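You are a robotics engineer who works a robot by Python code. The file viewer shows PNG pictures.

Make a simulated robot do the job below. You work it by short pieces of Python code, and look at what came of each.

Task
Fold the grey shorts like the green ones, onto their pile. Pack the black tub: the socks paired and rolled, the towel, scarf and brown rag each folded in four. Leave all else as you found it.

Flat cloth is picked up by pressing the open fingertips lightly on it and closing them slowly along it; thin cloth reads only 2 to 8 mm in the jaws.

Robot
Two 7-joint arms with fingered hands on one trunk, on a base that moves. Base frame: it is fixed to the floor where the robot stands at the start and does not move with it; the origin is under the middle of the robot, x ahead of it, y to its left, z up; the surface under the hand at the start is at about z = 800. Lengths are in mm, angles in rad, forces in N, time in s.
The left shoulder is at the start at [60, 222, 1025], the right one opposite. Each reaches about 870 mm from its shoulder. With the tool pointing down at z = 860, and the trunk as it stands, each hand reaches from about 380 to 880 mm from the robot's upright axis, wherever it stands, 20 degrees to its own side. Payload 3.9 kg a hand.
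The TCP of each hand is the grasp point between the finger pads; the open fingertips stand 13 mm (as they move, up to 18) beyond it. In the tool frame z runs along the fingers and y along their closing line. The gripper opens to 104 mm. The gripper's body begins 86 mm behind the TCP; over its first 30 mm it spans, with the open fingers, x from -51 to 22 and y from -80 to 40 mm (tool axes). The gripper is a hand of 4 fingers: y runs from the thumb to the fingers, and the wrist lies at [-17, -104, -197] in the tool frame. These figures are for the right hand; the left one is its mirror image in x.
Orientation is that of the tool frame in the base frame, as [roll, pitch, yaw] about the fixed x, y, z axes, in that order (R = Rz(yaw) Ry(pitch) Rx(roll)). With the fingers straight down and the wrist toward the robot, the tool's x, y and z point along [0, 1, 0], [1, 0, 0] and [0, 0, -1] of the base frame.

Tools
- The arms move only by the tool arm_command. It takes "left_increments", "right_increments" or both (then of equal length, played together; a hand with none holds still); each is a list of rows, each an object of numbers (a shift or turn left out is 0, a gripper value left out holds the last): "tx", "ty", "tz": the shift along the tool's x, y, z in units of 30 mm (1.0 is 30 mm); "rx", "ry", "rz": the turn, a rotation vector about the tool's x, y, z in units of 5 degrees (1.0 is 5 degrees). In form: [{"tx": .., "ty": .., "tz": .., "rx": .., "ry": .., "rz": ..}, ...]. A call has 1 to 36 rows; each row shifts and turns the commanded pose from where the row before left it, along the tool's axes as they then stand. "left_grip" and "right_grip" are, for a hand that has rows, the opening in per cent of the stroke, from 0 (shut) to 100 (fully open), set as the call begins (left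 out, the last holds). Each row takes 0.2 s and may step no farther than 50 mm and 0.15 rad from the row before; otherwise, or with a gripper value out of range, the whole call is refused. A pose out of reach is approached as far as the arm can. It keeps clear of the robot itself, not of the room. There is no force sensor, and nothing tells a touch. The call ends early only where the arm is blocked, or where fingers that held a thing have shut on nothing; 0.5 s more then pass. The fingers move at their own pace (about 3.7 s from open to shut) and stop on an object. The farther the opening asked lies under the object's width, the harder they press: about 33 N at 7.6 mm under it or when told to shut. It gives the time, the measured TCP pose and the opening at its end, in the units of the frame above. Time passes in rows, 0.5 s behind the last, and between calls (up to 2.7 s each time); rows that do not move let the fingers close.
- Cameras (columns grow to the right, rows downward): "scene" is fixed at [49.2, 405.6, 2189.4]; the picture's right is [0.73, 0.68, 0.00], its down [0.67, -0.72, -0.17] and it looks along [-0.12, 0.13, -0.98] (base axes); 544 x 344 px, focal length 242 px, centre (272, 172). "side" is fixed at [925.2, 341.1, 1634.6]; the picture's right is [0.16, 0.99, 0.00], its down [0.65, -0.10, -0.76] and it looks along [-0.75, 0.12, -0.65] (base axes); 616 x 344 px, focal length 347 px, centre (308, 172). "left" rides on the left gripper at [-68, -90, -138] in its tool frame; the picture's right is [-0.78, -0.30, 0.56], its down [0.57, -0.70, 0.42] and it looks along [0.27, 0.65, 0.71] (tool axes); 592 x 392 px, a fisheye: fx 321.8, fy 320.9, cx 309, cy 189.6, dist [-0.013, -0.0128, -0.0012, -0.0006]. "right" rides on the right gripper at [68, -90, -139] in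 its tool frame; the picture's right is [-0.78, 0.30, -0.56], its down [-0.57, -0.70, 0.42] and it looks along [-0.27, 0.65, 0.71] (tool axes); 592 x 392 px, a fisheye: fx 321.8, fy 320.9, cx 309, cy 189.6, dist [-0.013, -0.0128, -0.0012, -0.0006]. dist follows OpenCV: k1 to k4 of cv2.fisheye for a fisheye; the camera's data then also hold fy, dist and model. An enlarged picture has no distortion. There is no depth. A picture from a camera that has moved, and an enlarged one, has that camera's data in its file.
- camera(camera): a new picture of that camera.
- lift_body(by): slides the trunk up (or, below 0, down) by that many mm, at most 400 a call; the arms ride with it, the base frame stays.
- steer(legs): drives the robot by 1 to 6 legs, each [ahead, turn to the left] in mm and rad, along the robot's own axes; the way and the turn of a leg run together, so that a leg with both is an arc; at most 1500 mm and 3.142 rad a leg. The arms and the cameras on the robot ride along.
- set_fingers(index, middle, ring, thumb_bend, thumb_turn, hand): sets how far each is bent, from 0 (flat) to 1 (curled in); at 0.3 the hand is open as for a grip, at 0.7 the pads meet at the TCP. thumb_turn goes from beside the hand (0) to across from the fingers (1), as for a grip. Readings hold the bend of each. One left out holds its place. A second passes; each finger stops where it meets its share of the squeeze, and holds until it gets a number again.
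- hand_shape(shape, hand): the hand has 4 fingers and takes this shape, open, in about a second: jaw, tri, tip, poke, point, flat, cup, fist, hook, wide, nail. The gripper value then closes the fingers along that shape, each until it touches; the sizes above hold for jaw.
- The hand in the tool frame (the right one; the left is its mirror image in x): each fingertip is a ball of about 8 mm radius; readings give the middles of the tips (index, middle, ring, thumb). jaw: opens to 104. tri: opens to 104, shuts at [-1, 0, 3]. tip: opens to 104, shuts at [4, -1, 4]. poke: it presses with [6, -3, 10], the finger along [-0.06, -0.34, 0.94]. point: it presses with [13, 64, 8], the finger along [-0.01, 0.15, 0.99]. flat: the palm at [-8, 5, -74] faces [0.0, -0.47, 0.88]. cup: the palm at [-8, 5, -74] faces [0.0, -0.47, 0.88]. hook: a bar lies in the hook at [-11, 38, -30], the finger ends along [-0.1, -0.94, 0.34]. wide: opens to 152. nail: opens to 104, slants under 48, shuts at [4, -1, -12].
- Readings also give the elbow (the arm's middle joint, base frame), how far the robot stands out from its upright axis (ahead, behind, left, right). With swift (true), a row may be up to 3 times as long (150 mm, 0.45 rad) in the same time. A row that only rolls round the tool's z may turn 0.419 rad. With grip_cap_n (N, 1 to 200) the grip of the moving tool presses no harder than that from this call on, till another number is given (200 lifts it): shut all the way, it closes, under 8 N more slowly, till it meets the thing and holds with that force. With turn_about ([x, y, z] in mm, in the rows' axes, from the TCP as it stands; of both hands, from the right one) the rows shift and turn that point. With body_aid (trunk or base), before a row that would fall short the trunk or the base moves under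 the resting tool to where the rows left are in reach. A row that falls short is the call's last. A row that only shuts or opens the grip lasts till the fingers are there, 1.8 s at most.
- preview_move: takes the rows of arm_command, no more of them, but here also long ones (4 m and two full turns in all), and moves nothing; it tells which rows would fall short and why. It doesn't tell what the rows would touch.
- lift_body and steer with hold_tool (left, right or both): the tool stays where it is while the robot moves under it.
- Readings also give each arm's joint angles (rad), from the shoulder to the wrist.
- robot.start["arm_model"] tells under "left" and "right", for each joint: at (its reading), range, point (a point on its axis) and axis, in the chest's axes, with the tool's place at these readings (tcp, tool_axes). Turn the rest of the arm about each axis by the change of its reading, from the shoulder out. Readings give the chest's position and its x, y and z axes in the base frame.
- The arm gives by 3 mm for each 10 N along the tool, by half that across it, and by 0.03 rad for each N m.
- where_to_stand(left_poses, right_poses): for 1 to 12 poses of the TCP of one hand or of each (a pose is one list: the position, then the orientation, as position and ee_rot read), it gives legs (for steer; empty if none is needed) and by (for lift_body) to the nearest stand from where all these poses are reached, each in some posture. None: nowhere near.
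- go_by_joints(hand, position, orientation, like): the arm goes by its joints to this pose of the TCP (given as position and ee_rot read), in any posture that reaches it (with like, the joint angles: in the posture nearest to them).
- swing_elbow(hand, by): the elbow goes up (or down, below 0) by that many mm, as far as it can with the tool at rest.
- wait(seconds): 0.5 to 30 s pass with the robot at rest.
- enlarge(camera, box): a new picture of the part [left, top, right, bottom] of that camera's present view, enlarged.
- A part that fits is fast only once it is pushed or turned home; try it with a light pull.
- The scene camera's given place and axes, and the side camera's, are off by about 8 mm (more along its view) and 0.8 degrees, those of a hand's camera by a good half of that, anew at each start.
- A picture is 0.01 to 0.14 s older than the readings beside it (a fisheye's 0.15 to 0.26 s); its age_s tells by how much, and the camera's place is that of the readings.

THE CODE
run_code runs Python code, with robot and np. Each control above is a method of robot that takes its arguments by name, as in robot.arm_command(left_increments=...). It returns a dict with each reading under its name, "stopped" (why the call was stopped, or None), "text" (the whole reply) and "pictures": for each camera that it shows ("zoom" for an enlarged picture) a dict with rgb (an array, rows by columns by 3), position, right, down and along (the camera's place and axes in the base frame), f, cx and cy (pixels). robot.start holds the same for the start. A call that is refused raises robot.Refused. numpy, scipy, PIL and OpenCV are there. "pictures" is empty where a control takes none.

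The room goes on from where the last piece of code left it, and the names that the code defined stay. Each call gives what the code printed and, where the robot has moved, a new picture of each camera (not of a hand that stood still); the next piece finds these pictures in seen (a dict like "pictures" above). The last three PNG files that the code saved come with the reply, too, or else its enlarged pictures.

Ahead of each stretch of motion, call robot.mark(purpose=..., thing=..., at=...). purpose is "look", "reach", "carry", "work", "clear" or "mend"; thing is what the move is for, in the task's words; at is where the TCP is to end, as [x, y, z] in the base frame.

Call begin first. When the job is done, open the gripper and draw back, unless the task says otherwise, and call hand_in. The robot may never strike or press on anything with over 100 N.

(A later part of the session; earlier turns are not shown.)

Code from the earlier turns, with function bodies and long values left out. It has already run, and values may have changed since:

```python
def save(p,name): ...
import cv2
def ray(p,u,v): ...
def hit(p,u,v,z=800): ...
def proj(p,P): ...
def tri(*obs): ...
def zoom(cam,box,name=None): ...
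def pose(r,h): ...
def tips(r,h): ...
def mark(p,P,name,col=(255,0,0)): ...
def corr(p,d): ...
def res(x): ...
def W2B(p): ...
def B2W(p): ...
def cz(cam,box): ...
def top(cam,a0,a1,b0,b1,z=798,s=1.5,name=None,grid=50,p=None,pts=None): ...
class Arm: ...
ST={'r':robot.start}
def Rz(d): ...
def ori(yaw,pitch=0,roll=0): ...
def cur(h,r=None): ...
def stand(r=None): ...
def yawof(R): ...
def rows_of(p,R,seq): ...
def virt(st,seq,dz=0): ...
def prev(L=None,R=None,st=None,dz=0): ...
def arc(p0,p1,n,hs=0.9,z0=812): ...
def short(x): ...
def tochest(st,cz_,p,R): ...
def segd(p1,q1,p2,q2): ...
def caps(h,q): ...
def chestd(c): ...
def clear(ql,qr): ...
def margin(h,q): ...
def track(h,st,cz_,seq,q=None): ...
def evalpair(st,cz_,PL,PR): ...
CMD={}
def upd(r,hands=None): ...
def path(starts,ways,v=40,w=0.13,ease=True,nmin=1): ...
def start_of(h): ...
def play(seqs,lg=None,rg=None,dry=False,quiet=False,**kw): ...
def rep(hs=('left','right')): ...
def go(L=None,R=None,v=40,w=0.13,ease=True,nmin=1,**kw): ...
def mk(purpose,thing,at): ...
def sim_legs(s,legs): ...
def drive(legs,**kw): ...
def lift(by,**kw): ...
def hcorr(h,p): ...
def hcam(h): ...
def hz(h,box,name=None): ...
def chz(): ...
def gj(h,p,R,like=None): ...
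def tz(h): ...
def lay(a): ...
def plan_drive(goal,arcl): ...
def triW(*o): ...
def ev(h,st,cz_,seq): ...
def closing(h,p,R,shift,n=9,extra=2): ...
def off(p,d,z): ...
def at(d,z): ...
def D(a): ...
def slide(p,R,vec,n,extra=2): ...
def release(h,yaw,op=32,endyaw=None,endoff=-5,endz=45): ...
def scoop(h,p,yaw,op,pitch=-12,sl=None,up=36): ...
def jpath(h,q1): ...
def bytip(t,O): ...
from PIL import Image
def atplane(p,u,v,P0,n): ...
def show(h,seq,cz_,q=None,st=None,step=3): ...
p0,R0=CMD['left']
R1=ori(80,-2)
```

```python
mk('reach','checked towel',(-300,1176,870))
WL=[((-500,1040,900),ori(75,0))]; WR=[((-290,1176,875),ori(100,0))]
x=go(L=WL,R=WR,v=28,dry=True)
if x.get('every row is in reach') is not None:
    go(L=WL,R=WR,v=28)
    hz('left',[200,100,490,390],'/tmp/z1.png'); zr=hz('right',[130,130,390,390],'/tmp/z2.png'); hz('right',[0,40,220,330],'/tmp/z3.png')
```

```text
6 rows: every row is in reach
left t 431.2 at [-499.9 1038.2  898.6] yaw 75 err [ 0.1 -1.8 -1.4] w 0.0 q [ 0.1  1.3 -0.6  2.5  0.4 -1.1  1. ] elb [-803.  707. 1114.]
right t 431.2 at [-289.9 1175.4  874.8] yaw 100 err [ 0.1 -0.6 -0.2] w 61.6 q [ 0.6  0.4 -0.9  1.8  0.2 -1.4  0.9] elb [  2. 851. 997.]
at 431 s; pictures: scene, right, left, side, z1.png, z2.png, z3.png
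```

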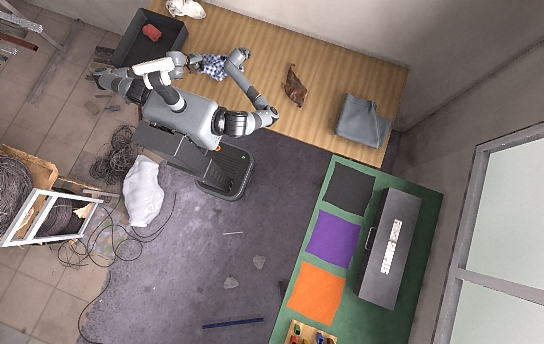

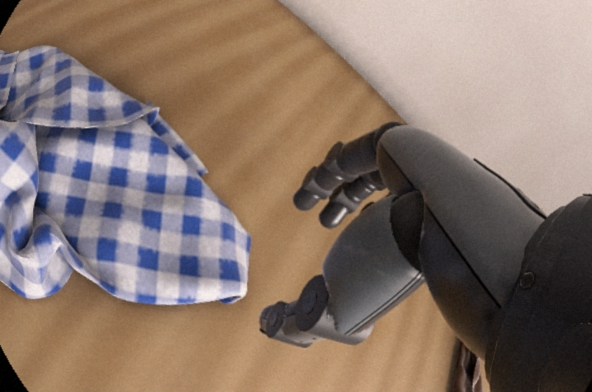

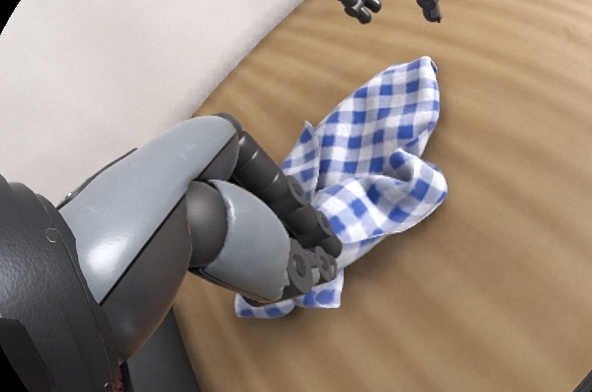

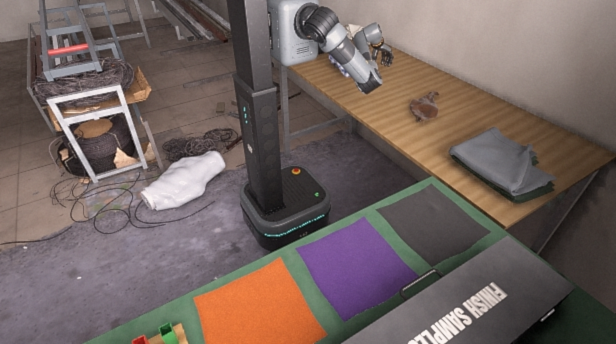

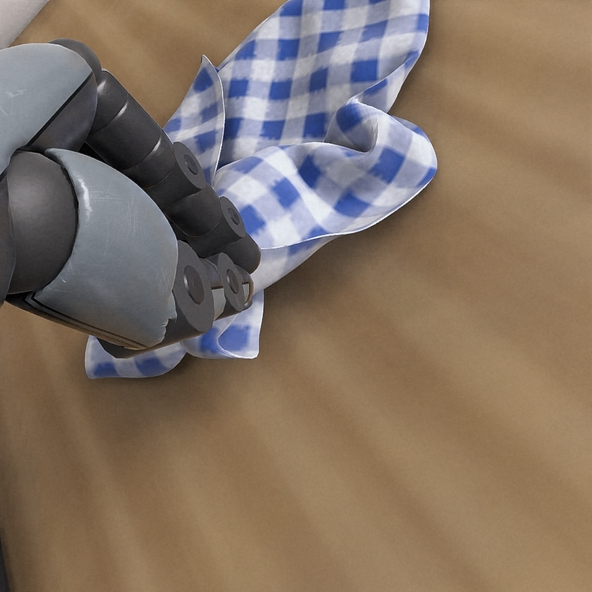

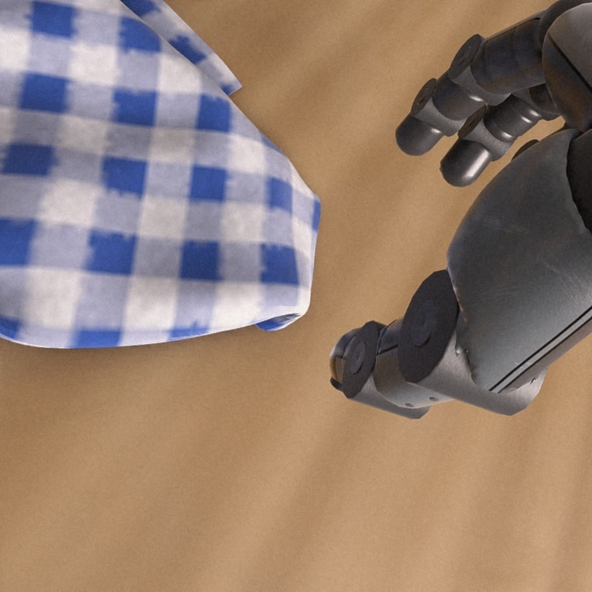

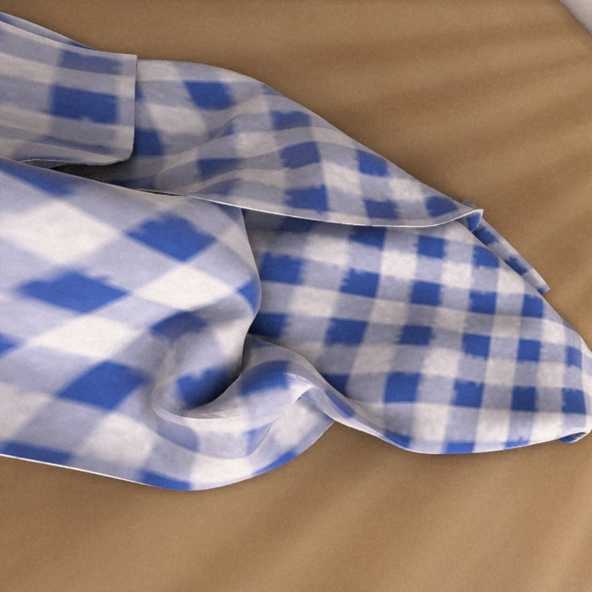

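```python
print(B2W(hit(zr,318,200,z=803)).round(),B2W(hit(zr,305,312,z=812)).round(),B2W(hit(zr,270,330,z=800)).round())
mk('reach','checked towel',(-318,1172,810))
go(R=[((-314,1172,845),ori(105,-1)),((-318,1172,810),ori(106,-2))],v=22,nmin=4)
hz('right',[170,130,430,390],'/tmp/z1.png');
```

```text
[-315. 1200.  803.] [-293. 1155.  812.] [-297. 1146.  800.]
right t 432.6 at [-318.2 1172.3  812.2] yaw 106 err [-0.2  0.3  2.2] w 61.6 q [ 0.6  0.4 -0.9  1.6  0.2 -1.2  0.9] elb [-17. 848. 988.]
at 433 s; pictures: scene, right, side, z1.png
```

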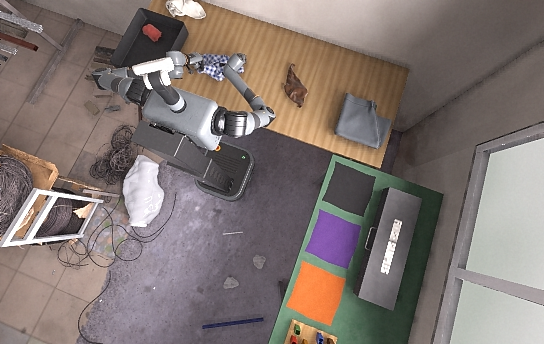

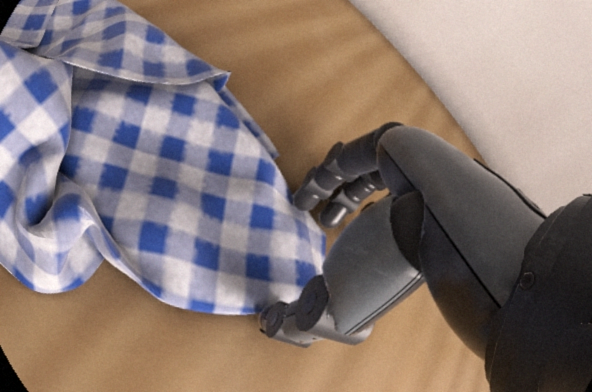

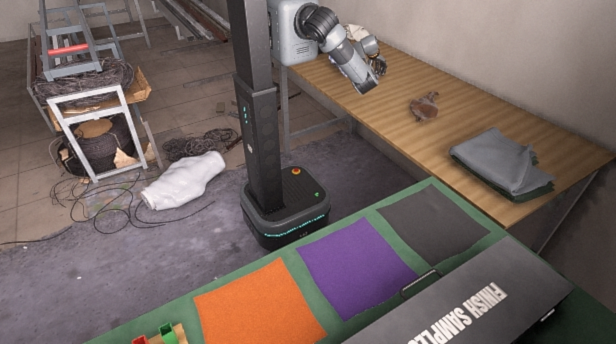

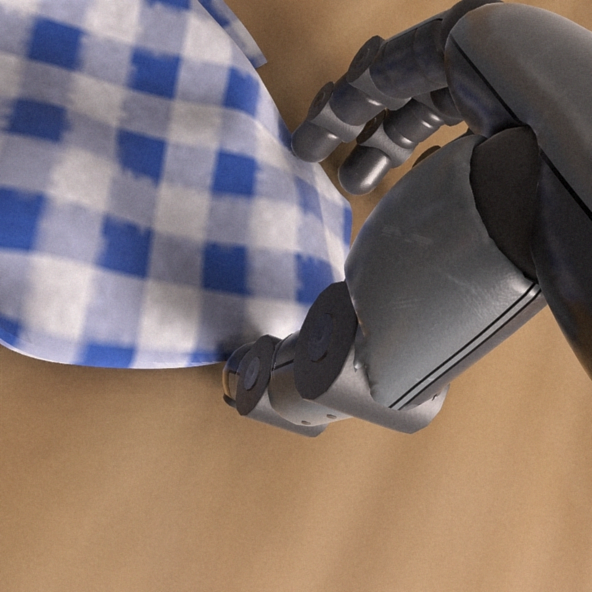

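```python
play({'right':slide(*CMD['right'],np.array([0,0,-.5]),10,3)},rg=0)
mk('work','checked towel',(-160,1210,1130))
WL=[((-490,1080,950),ori(78,3)),((-470,1160,1040),ori(82,10)),((-455,1210,1130),ori(85,15))]
WR=[((-290,1178,880),ori(104,0)),((-210,1195,1010),ori(99,8)),((-160,1210,1130),ori(95,15))]
x=go(L=WL,R=WR,v=30,dry=True)
if x.get('every row is in reach') is not None:
    go(L=WL,R=WR,v=30)
    zoom('side',[300,0,440,100],'/tmp/z1.png'); zoom('scene',[150,0,290,100],'/tmp/z2.png')
```

```text
right t 438.3 at [-318.4 1172.   813.3] yaw 106 err [-0.4 -0.   3.8] w 0.0 q [ 0.6  0.4 -0.9  1.6  0.2 -1.2  0.8] elb [-17. 850. 989.]
14 rows: every row is in reach
left t 441.6 at [-454.4 1208.8 1129.1] yaw 85 err [ 0.6 -1.2 -0.9] w 0.0 q [ 0.8  1.  -0.6  2.2  0.7 -1.4  1. ] elb [-737.  870. 1138.]
right t 441.6 at [-159.1 1210.1 1130.4] yaw 95 err [0.9 0.1 0.4] w 0.0 q [ 0.7  0.7 -0.4  2.1  0.5 -1.6  0.8] elb [  69.  879. 1070.]
at 443 s; pictures: scene, right, left, side, z1.png, z2.png
```

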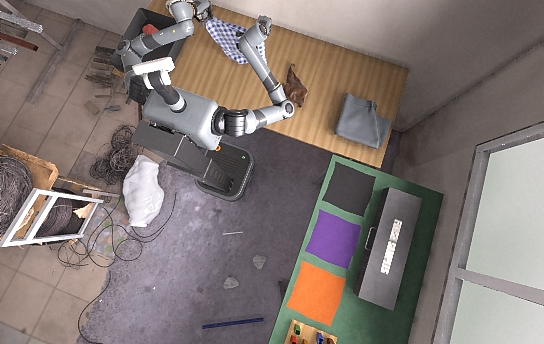

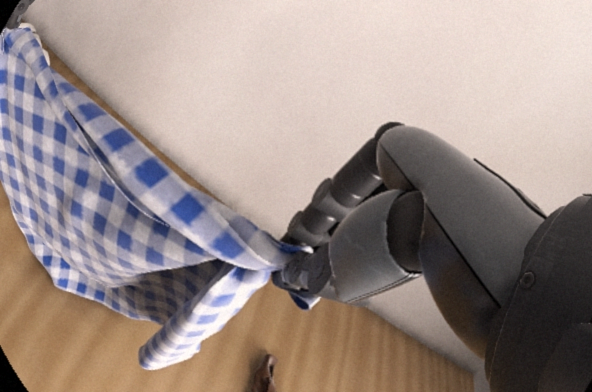

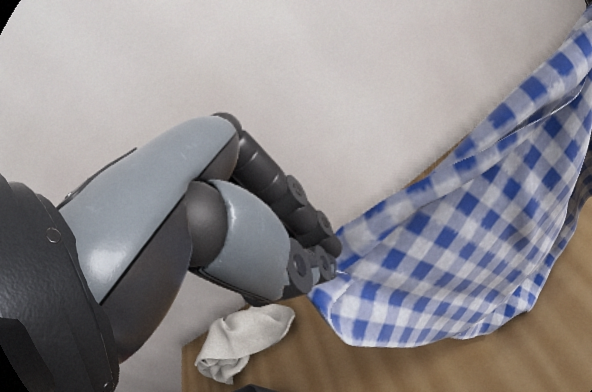

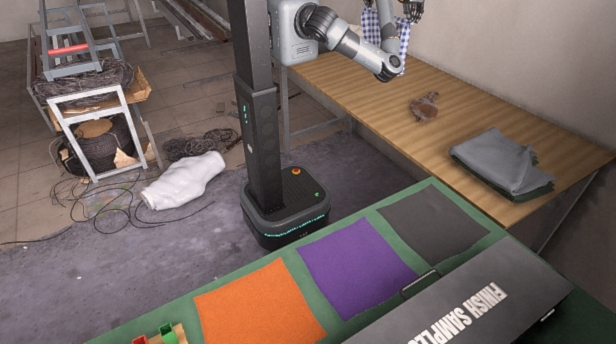

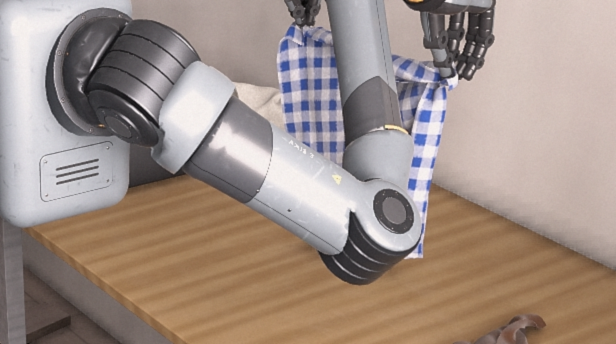

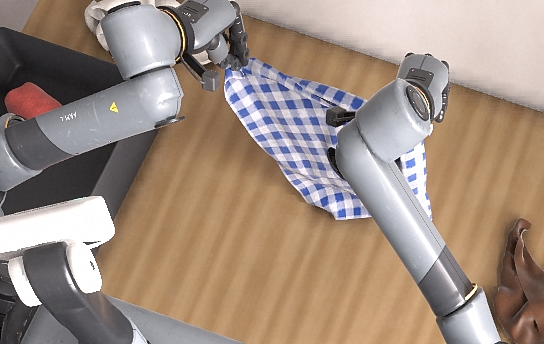

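```python
zr=hz('right',[0,20,340,392],'/tmp/z1.png'); zl=hz('left',[280,20,592,392],'/tmp/z2.png'); zc=cz('scene',[200,8,272,68]); save(zc,'/tmp/z3.png')
```

```text
at 444 s; pictures: z1.png, z2.png, z3.png
```

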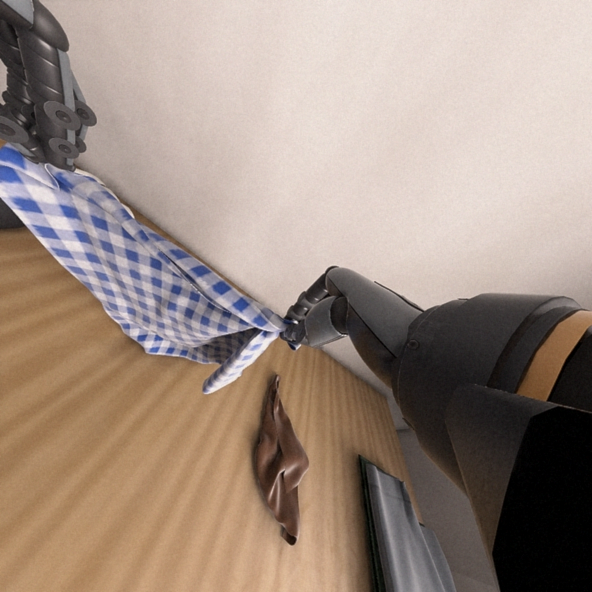

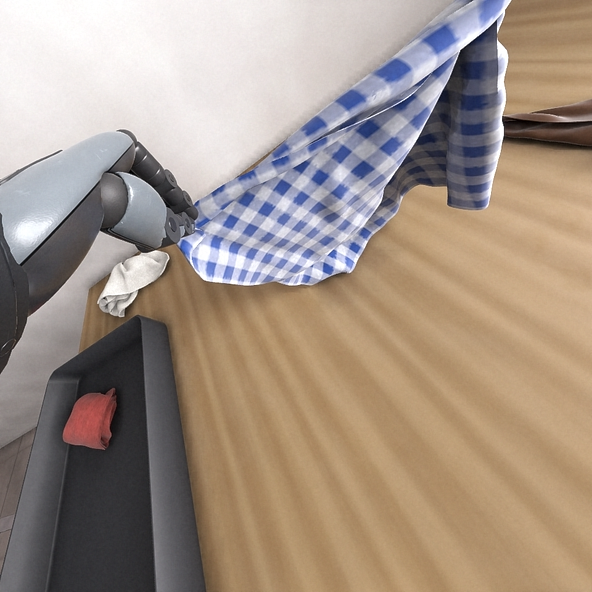

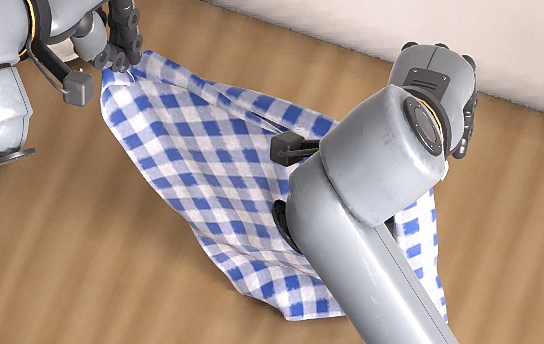

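```python
def vert(p,a0,a1,z0,z1,b,s=1.5,name=None,grid=50):
    A,Z=np.meshgrid(np.arange(a0,a1,1/s),np.arange(z1,z0,-1/s))
    P=W2B(np.stack([A.ravel(),np.full(A.size,b),Z.ravel()],1))
    uv=proj(p,P).astype(np.float32)
    im=cv2.remap(p['rgb'],uv[:,0].reshape(A.shape),uv[:,1].reshape(A.shape),cv2.INTER_CUBIC)
    ov=im.copy()
    for a in range(int(np.ceil(a0/grid))*grid,int(a1),grid): x=int(round((a-a0)*s)); cv2.line(ov,(x,0),(x,im.shape[0]),(0,255,255),1)
    for z in range(int(np.ceil(z0/grid))*grid,int(z1),grid): y=int(round((z1-z)*s)); cv2.line(ov,(0,y),(im.shape[1],y),(0,255,255),1)
    im=cv2.addWeighted(ov,.25,im,.75,0)
    for a in range(int(np.ceil(a0/grid))*grid,int(a1),grid): cv2.putText(im,str(a),(int((a-a0)*s)-14,12),0,.38,(255,255,0),1,cv2.LINE_AA)
    for z in range(int(np.ceil(z0/grid))*grid,int(z1),grid): cv2.putText(im,str(z),(0,int((z1-z)*s)+4),0,.38,(255,255,0),1,cv2.LINE_AA)
    if name: Image.fromarray(im).save(name)
    return im
i1=vert(hcam('left'),-520,-100,740,1180,1210); i2=vert(hcam('right'),-520,-100,740,1180,1210)
Image.fromarray(np.hstack([i1,i2])).save('/tmp/z1.png')
hz('right',[200,200,360,380],'/tmp/z2.png'); hz('right',[0,0,130,150],'/tmp/z3.png');
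```

```text
at 444 s; pictures: z1.png, z2.png, z3.png
```

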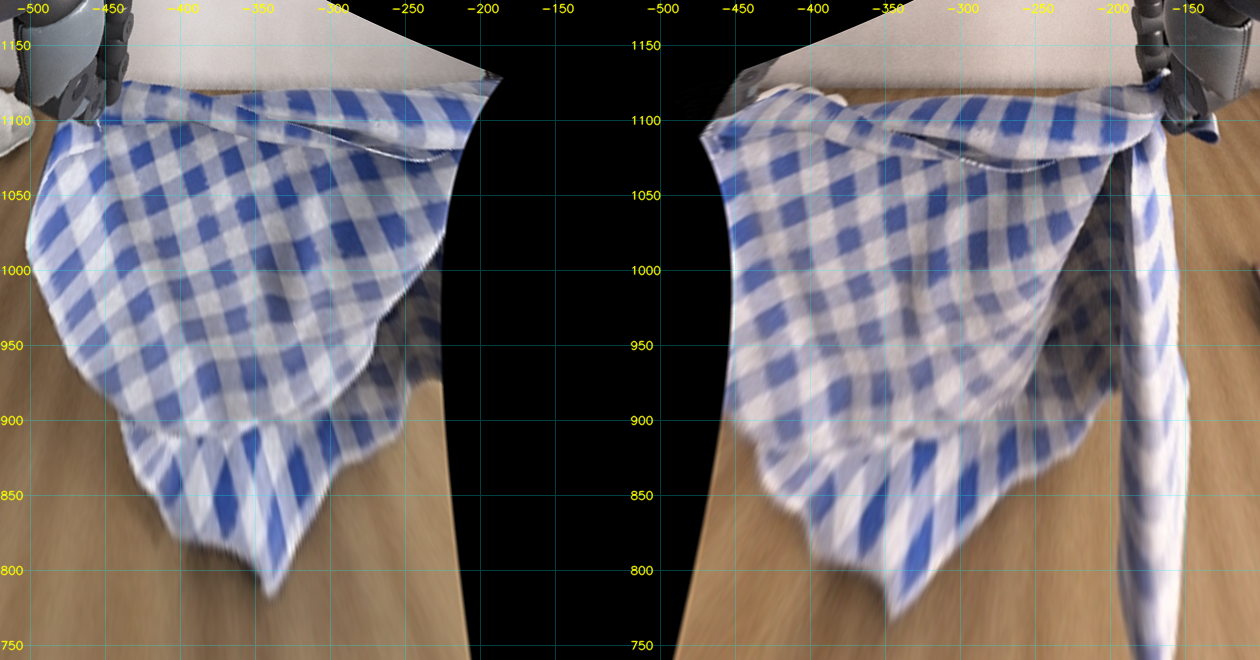

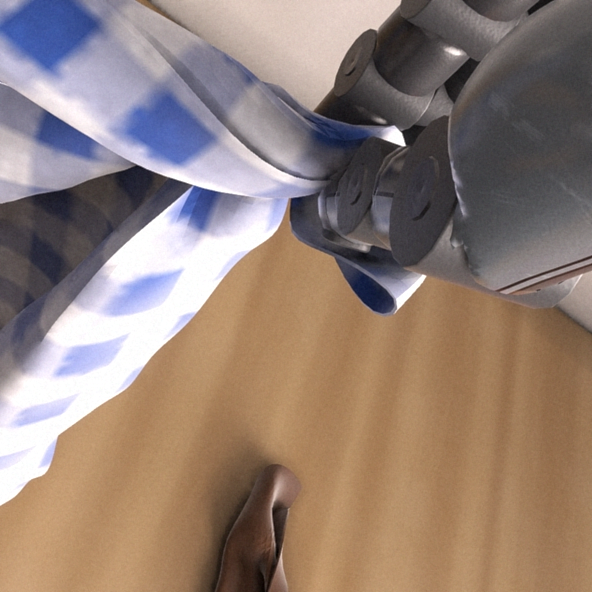

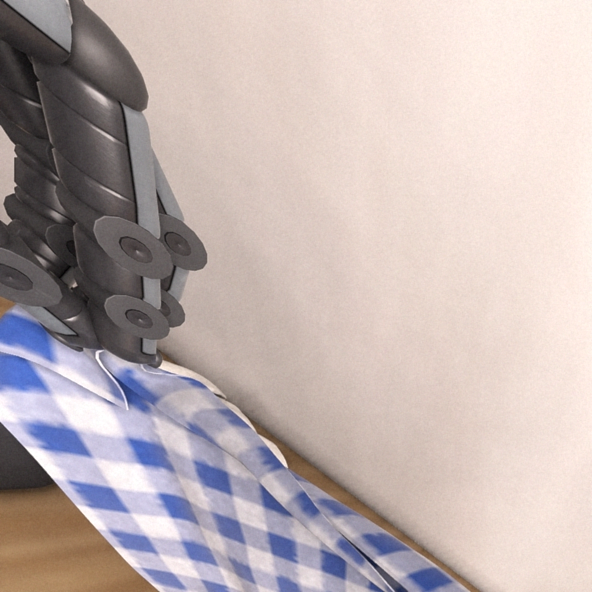

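```python
mk('work','checked towel',(-160,1210,1250))
lift(120); rep()
i1=vert(hcam('left'),-560,-80,740,1300,1210,s=1.3); i2=vert(hcam('right'),-560,-80,740,1300,1210,s=1.3)
Image.fromarray(np.hstack([i1,i2])).save('/tmp/z1.png')
zs=cz('side',[340,0,440,90]); save(zs,'/tmp/z2.png'); zc=cz('scene',[195,0,285,70]); save(zc,'/tmp/z3.png')
```

```text
chest [-511.3, 439.0, 1333.2] None
left t 445.7 at [-453.7 1208.4 1247.5] yaw 85 err None w 0.0 q [ 0.8  1.  -0.6  2.2  0.7 -1.4  1. ] elb [-738.  869. 1261.]
right t 445.7 at [-159.1 1209.9 1249.6] yaw 95 err None w 0.0 q [ 0.7  0.7 -0.4  2.1  0.5 -1.6  0.8] elb [  71.  878. 1190.]
at 447 s; pictures: scene, right, left, side, z1.png, z2.png, z3.png
```

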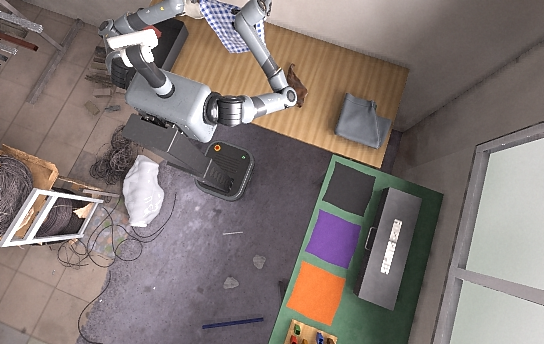

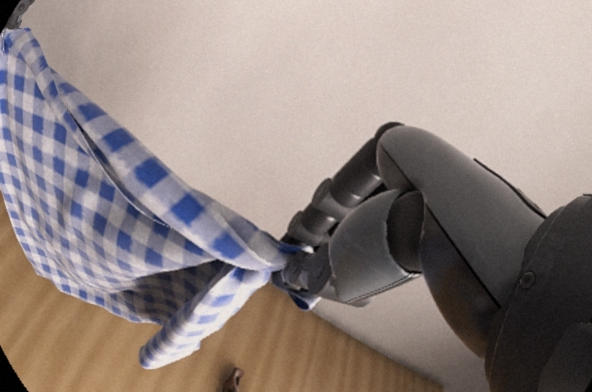

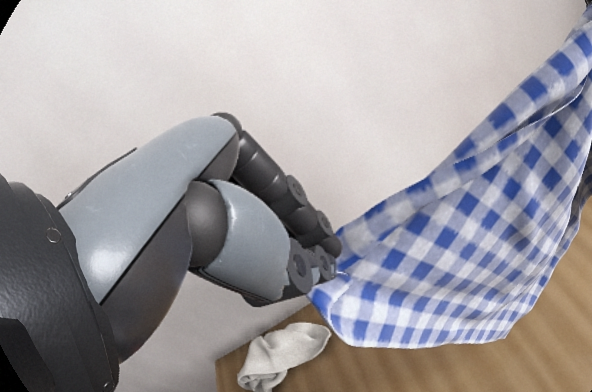

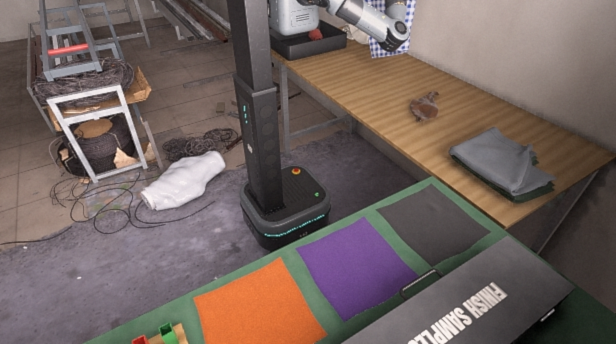

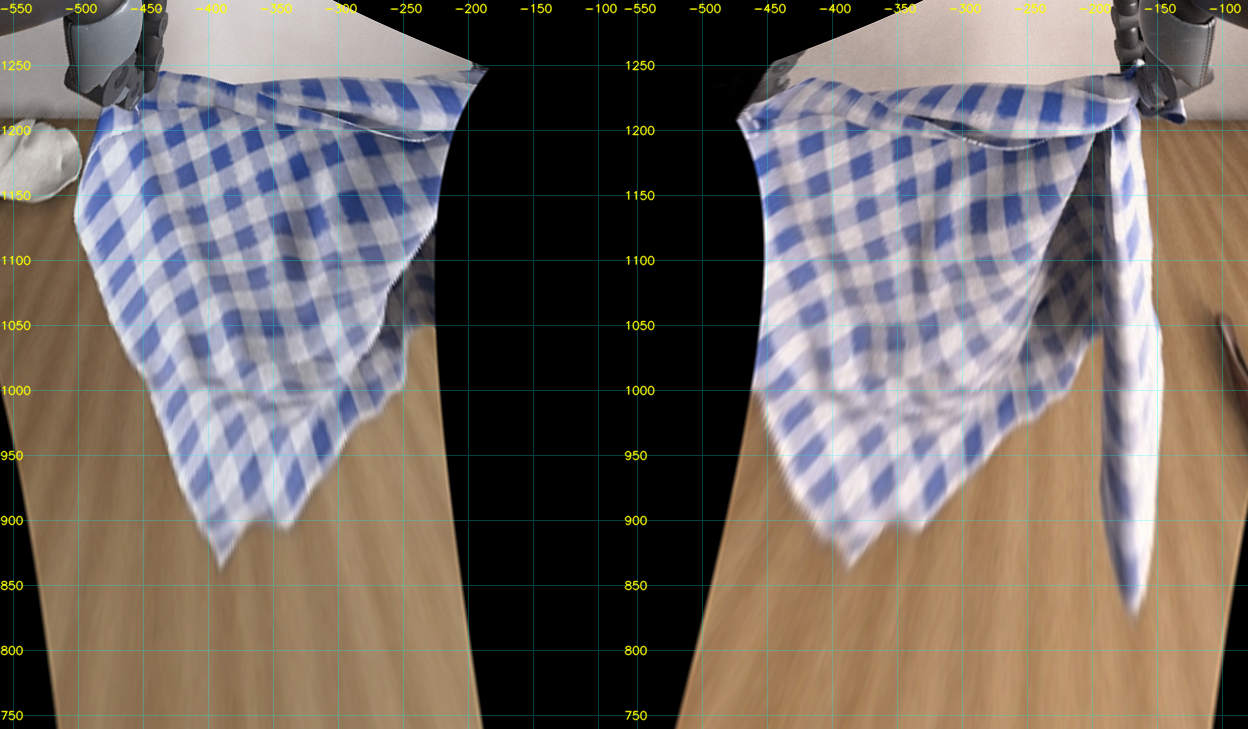

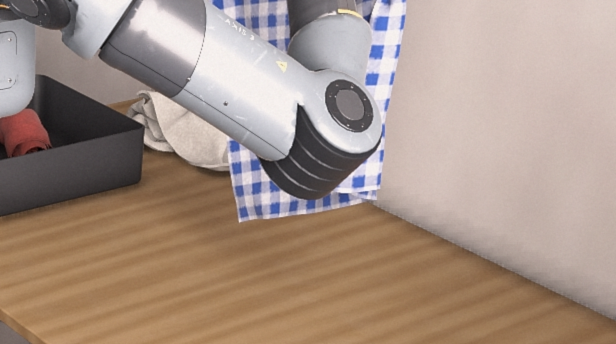

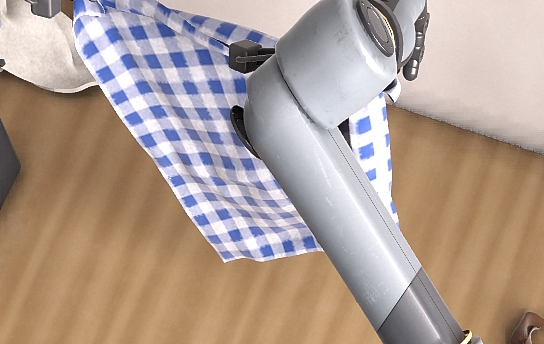

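```python
mk('work','checked towel',(-155,1360,835))
drive([(-130,0)])
st=stand(); a0=-306; hw=152
def pair(b,z,pitch,hw=hw,a0=a0,yaw=5): return ((a0-hw,b,z),ori(90-yaw,pitch)),((a0+hw,b,z),ori(90+yaw,pitch))
W=[pair(1000,1230,8),pair(965,1185,3),pair(1070,1060,12),pair(1190,935,22)]
WL=[w[0] for w in W]; WR=[w[1] for w in W]
x=go(L=WL,R=WR,v=30,dry=True)
seq=path({h:start_of(h) for h in('left','right')},{'left':WL,'right':WR},v=30)
t=show('left',seq['left'],chz(),q=np.array(ST['r']['left_joint angles'])); t=show('right',seq['right'],chz(),q=np.array(ST['r']['right_joint angles']))
```

```text
stand [-307.3  466.3   90.2] None
18 rows: every row is in reach
left 0 [-454. 1064. 1247.] [ 0.9  1.1 -0.7  2.2  0.7 -1.4  1.1] 0
left 3 [-458.  985. 1219.] [ 0.9  1.4 -0.8  2.5  0.9 -1.3  1.2] 0
left 6 [-458.  983. 1144.] [ 0.6  1.1 -0.7  2.4  0.6 -1.4  1.1] 0
left 9 [-458. 1046. 1084.] [ 0.6  1.  -0.8  2.2  0.4 -1.2  1.1] 0
left 12 [-458. 1105. 1021.] [ 0.6  0.9 -0.9  1.9  0.2 -1.   1.1] 0
left 15 [-458. 1165.  959.] [ 0.6  0.7 -0.9  1.5 -0.  -0.7  1.1] 0
left 17 [-458. 1190.  935.] [ 0.6  0.5 -0.9  1.3 -0.1 -0.6  1.2] 0
right 0 [-157. 1065. 1249.] [ 0.8  0.9 -0.5  2.2  0.6 -1.5  0.9] 0
right 3 [-154.  985. 1219.] [ 0.9  1.4 -0.7  2.5  0.9 -1.4  1.2] 0
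right 6 [-154.  983. 1144.] [ 0.5  1.1 -0.6  2.4  0.6 -1.4  1.1] 0
right 9 [-154. 1046. 1084.] [ 0.6  1.1 -0.8  2.2  0.4 -1.2  1.1] 0
right 12 [-154. 1105. 1021.] [ 0.6  0.9 -0.9  1.9  0.2 -1.   1.1] 0
right 15 [-154. 1165.  959.] [ 0.5  0.7 -0.9  1.5 -0.  -0.7  1.1] 0
right 17 [-154. 1190.  935.] [ 0.6  0.6 -0.8  1.3 -0.1 -0.6  1.2] 0
at 449 s; pictures: scene, right, left, side
```

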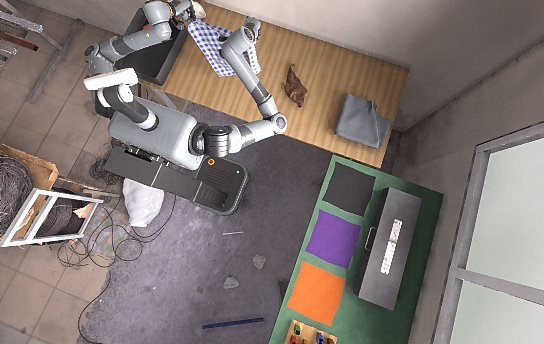

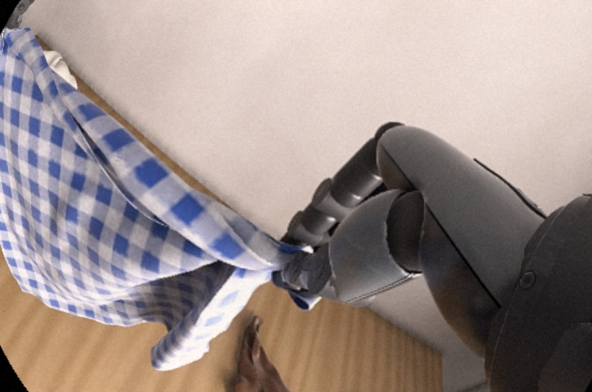

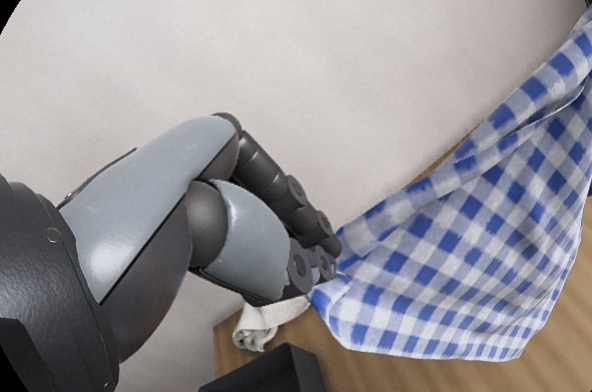

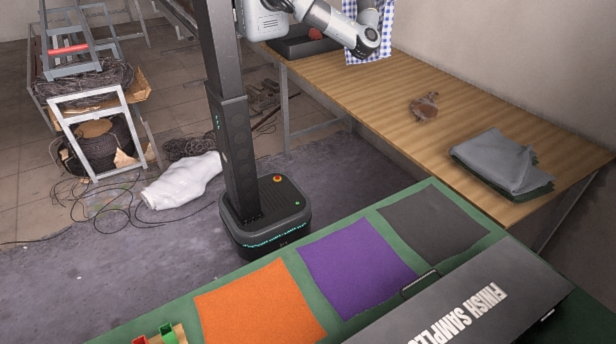

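```python
go(L=WL,R=WR,v=30)
top('scene',-650,0,850,1500,s=1.4,name='/tmp/z1.png'); zoom('side',[310,20,450,120],'/tmp/z2.png');
```

```text
left t 456.2 at [-457.4 1190.2  935.7] yaw 85 err [0.6 0.2 0.7] w 0.0 q [ 0.6  0.6 -0.9  1.3 -0.1 -0.6  1.2] elb [-654.  721. 1137.]
right t 456.2 at [-154.1 1189.5  935.6] yaw 95 err [-0.1 -0.5  0.6] w 0.0 q [ 0.5  0.4 -0.7  1.3 -0.1 -0.6  0.9] elb [   8.  701. 1106.]
at 456 s; pictures: scene, right, left, side, z1.png, z2.png
```

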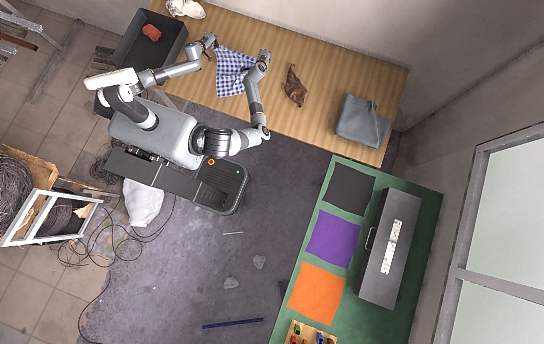

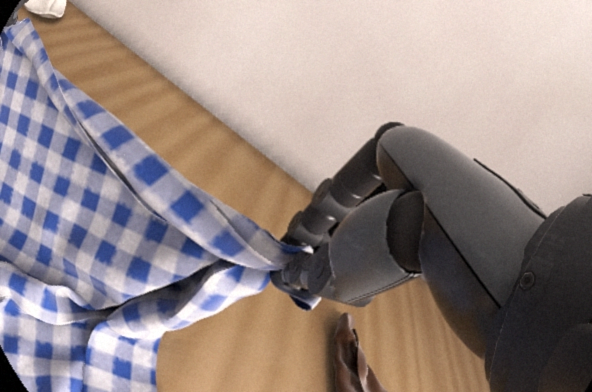

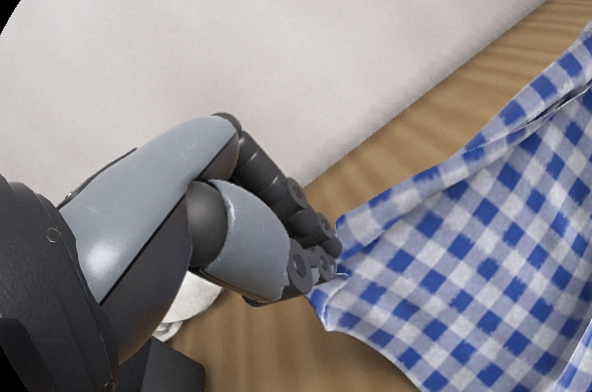

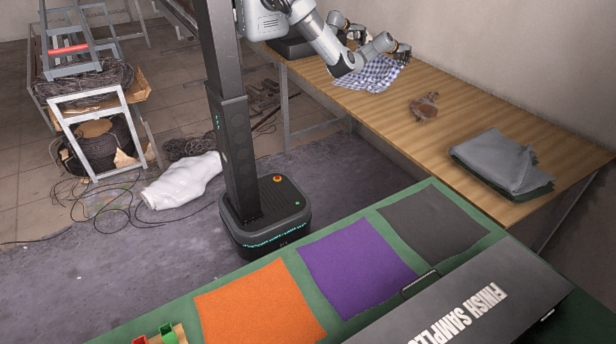

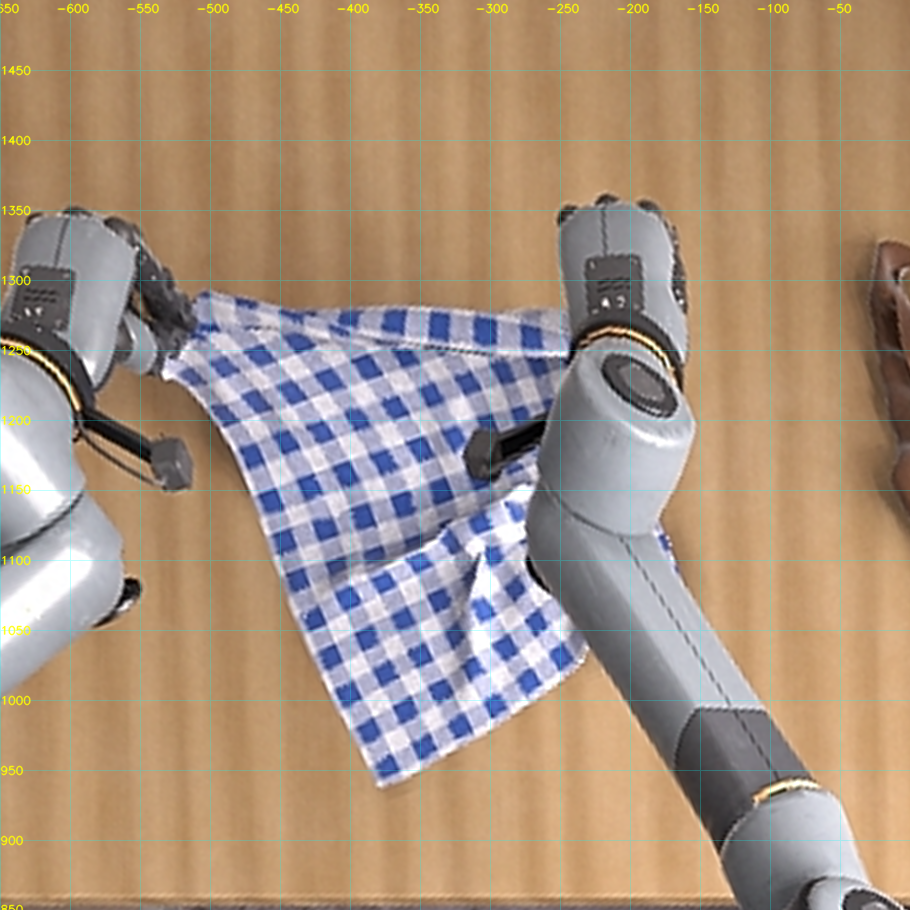

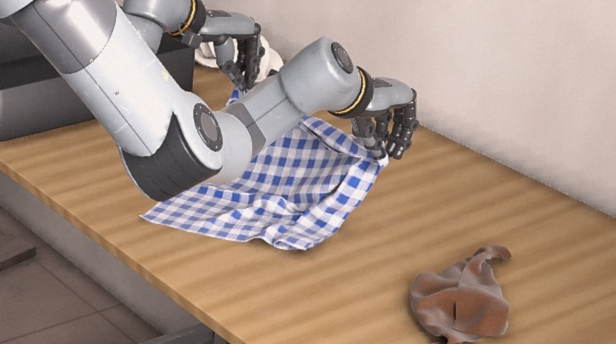

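```python
mk('work','checked towel',(-155,1320,828))
drive([(115,0)])
WL=[((-475,1315,828),ori(88,22))]; WR=[((-170,1345,828),ori(95,24))]
x=go(L=WL,R=WR,v=25,dry=True)
if x.get('every row is in reach') is not None:
    go(L=WL,R=WR,v=25)
    top('scene',-650,0,850,1500,s=1.4,name='/tmp/z1.png'); zoom('side',[310,20,450,120],'/tmp/z2.png');
```

```text
stand [-305.1  585.9   90.2] None
6 rows: every row is in reach
left t 460.8 at [-474.6 1314.7  827.4] yaw 88 err [ 0.4 -0.3 -0.6] w 0.0 q [ 0.5  0.3 -0.7  0.7 -0.7 -0.3  1.5] elb [-577.  838. 1105.]
right t 460.8 at [-170.3 1345.5  827.6] yaw 95 err [-0.3  0.5 -0.4] w 0.0 q [ 0.8  0.3 -1.1  0.3 -1.4 -0.2  2.7] elb [ -65.  897. 1155.]
at 461 s; pictures: scene, right, left, side, z1.png, z2.png
```

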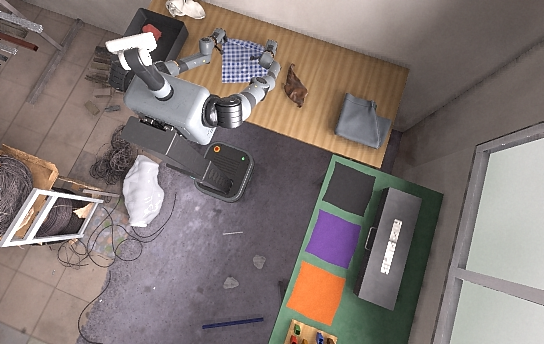

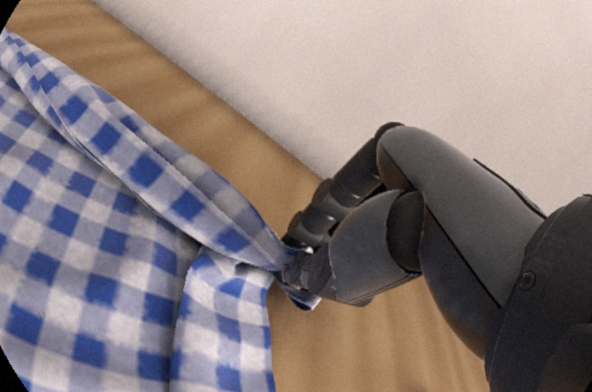

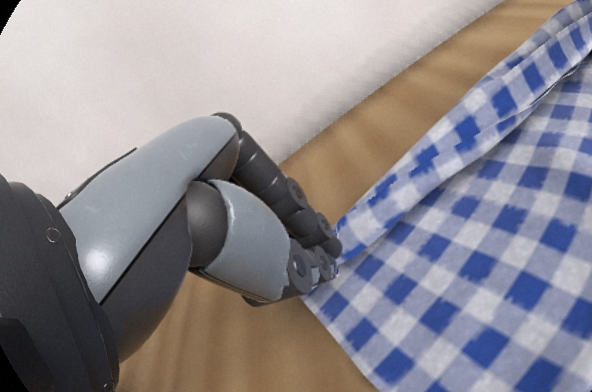

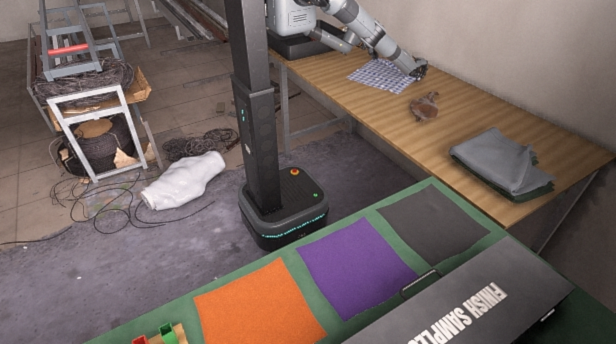

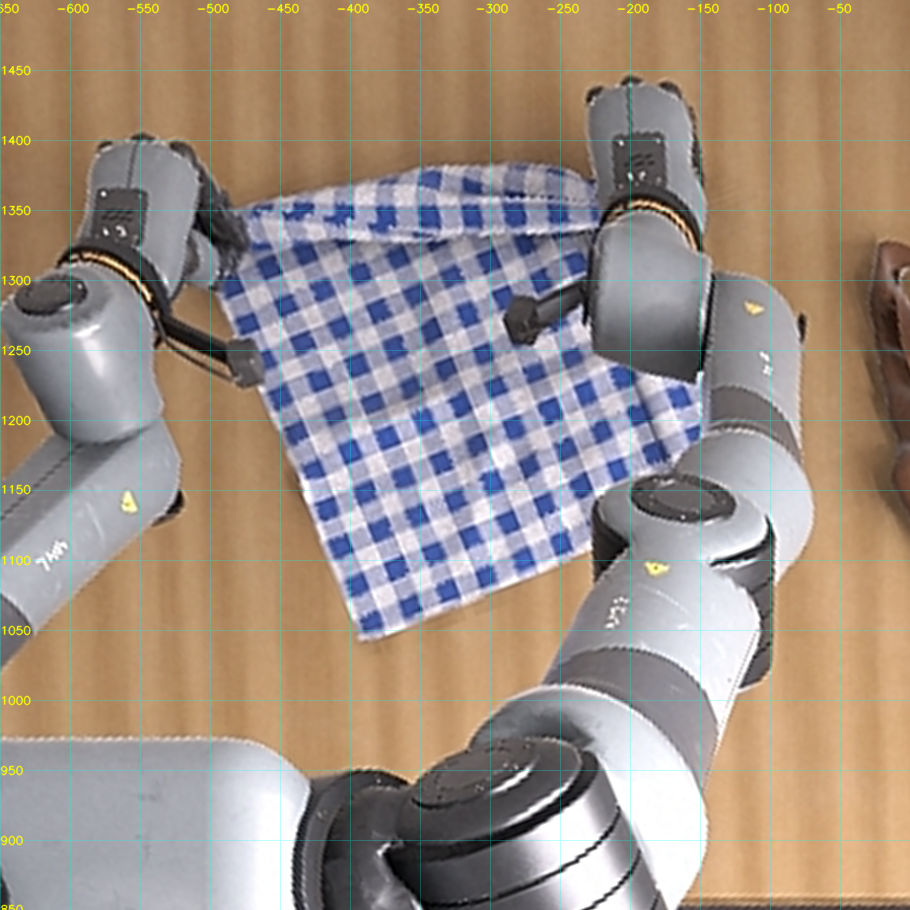

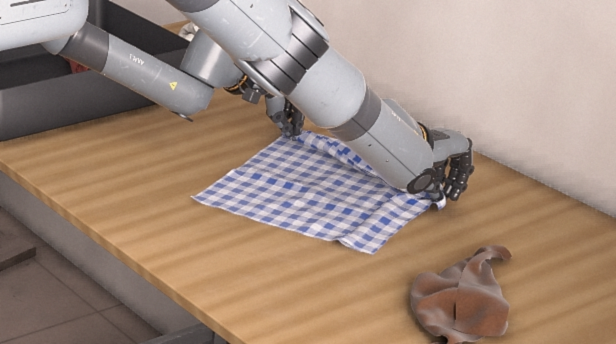

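```python
mk('clear','checked towel',(-170,1320,900))
play({h:[(CMD[h][0]+[0,0,2.],CMD[h][1])]*4 for h in ('left','right')},lg=35,rg=35,quiet=True)
WL=[((-492,1310,880),ori(88,22)),((-480,1180,920),ori(88,10)),((-450,1060,905),ori(85,0))]
WR=[((-150,1335,880),ori(95,24)),((-100,1230,920),ori(100,12)),((-70,1130,905),ori(105,0))]
x=go(L=WL,R=WR,v=35,dry=True)
if x.get('every row is in reach') is not None:
    mk('reach','checked towel',(-70,1130,905))
    go(L=WL,R=WR,v=35,lg=45,rg=45)
    top('scene',-650,0,900,1500,s=1.5,name='/tmp/z1.png'); zoom('side',[335,45,435,105],'/tmp/z2.png');
    top(None,-560,-40,980,1460,z=800,s=1.8,name='/tmp/z3.png',p=hcam('right'))
```

```text
11 rows: every row is in reach
left t 464.7 at [-450.2 1060.3  904.9] yaw 85 err [-0.2  0.3 -0.1] w 45.6 q [ 0.2  0.9 -1.   2.1  0.1 -1.1  1.2] elb [-740.  733. 1144.]
right t 464.7 at [ -69.8 1130.5  905.1] yaw 105 err [0.2 0.5 0.1] w 45.6 q [ 0.7  1.3 -1.4  1.9  0.4 -0.6  1.2] elb [ 168.  792. 1264.]
at 465 s; pictures: scene, right, left, side, z1.png, z2.png, z3.png
```

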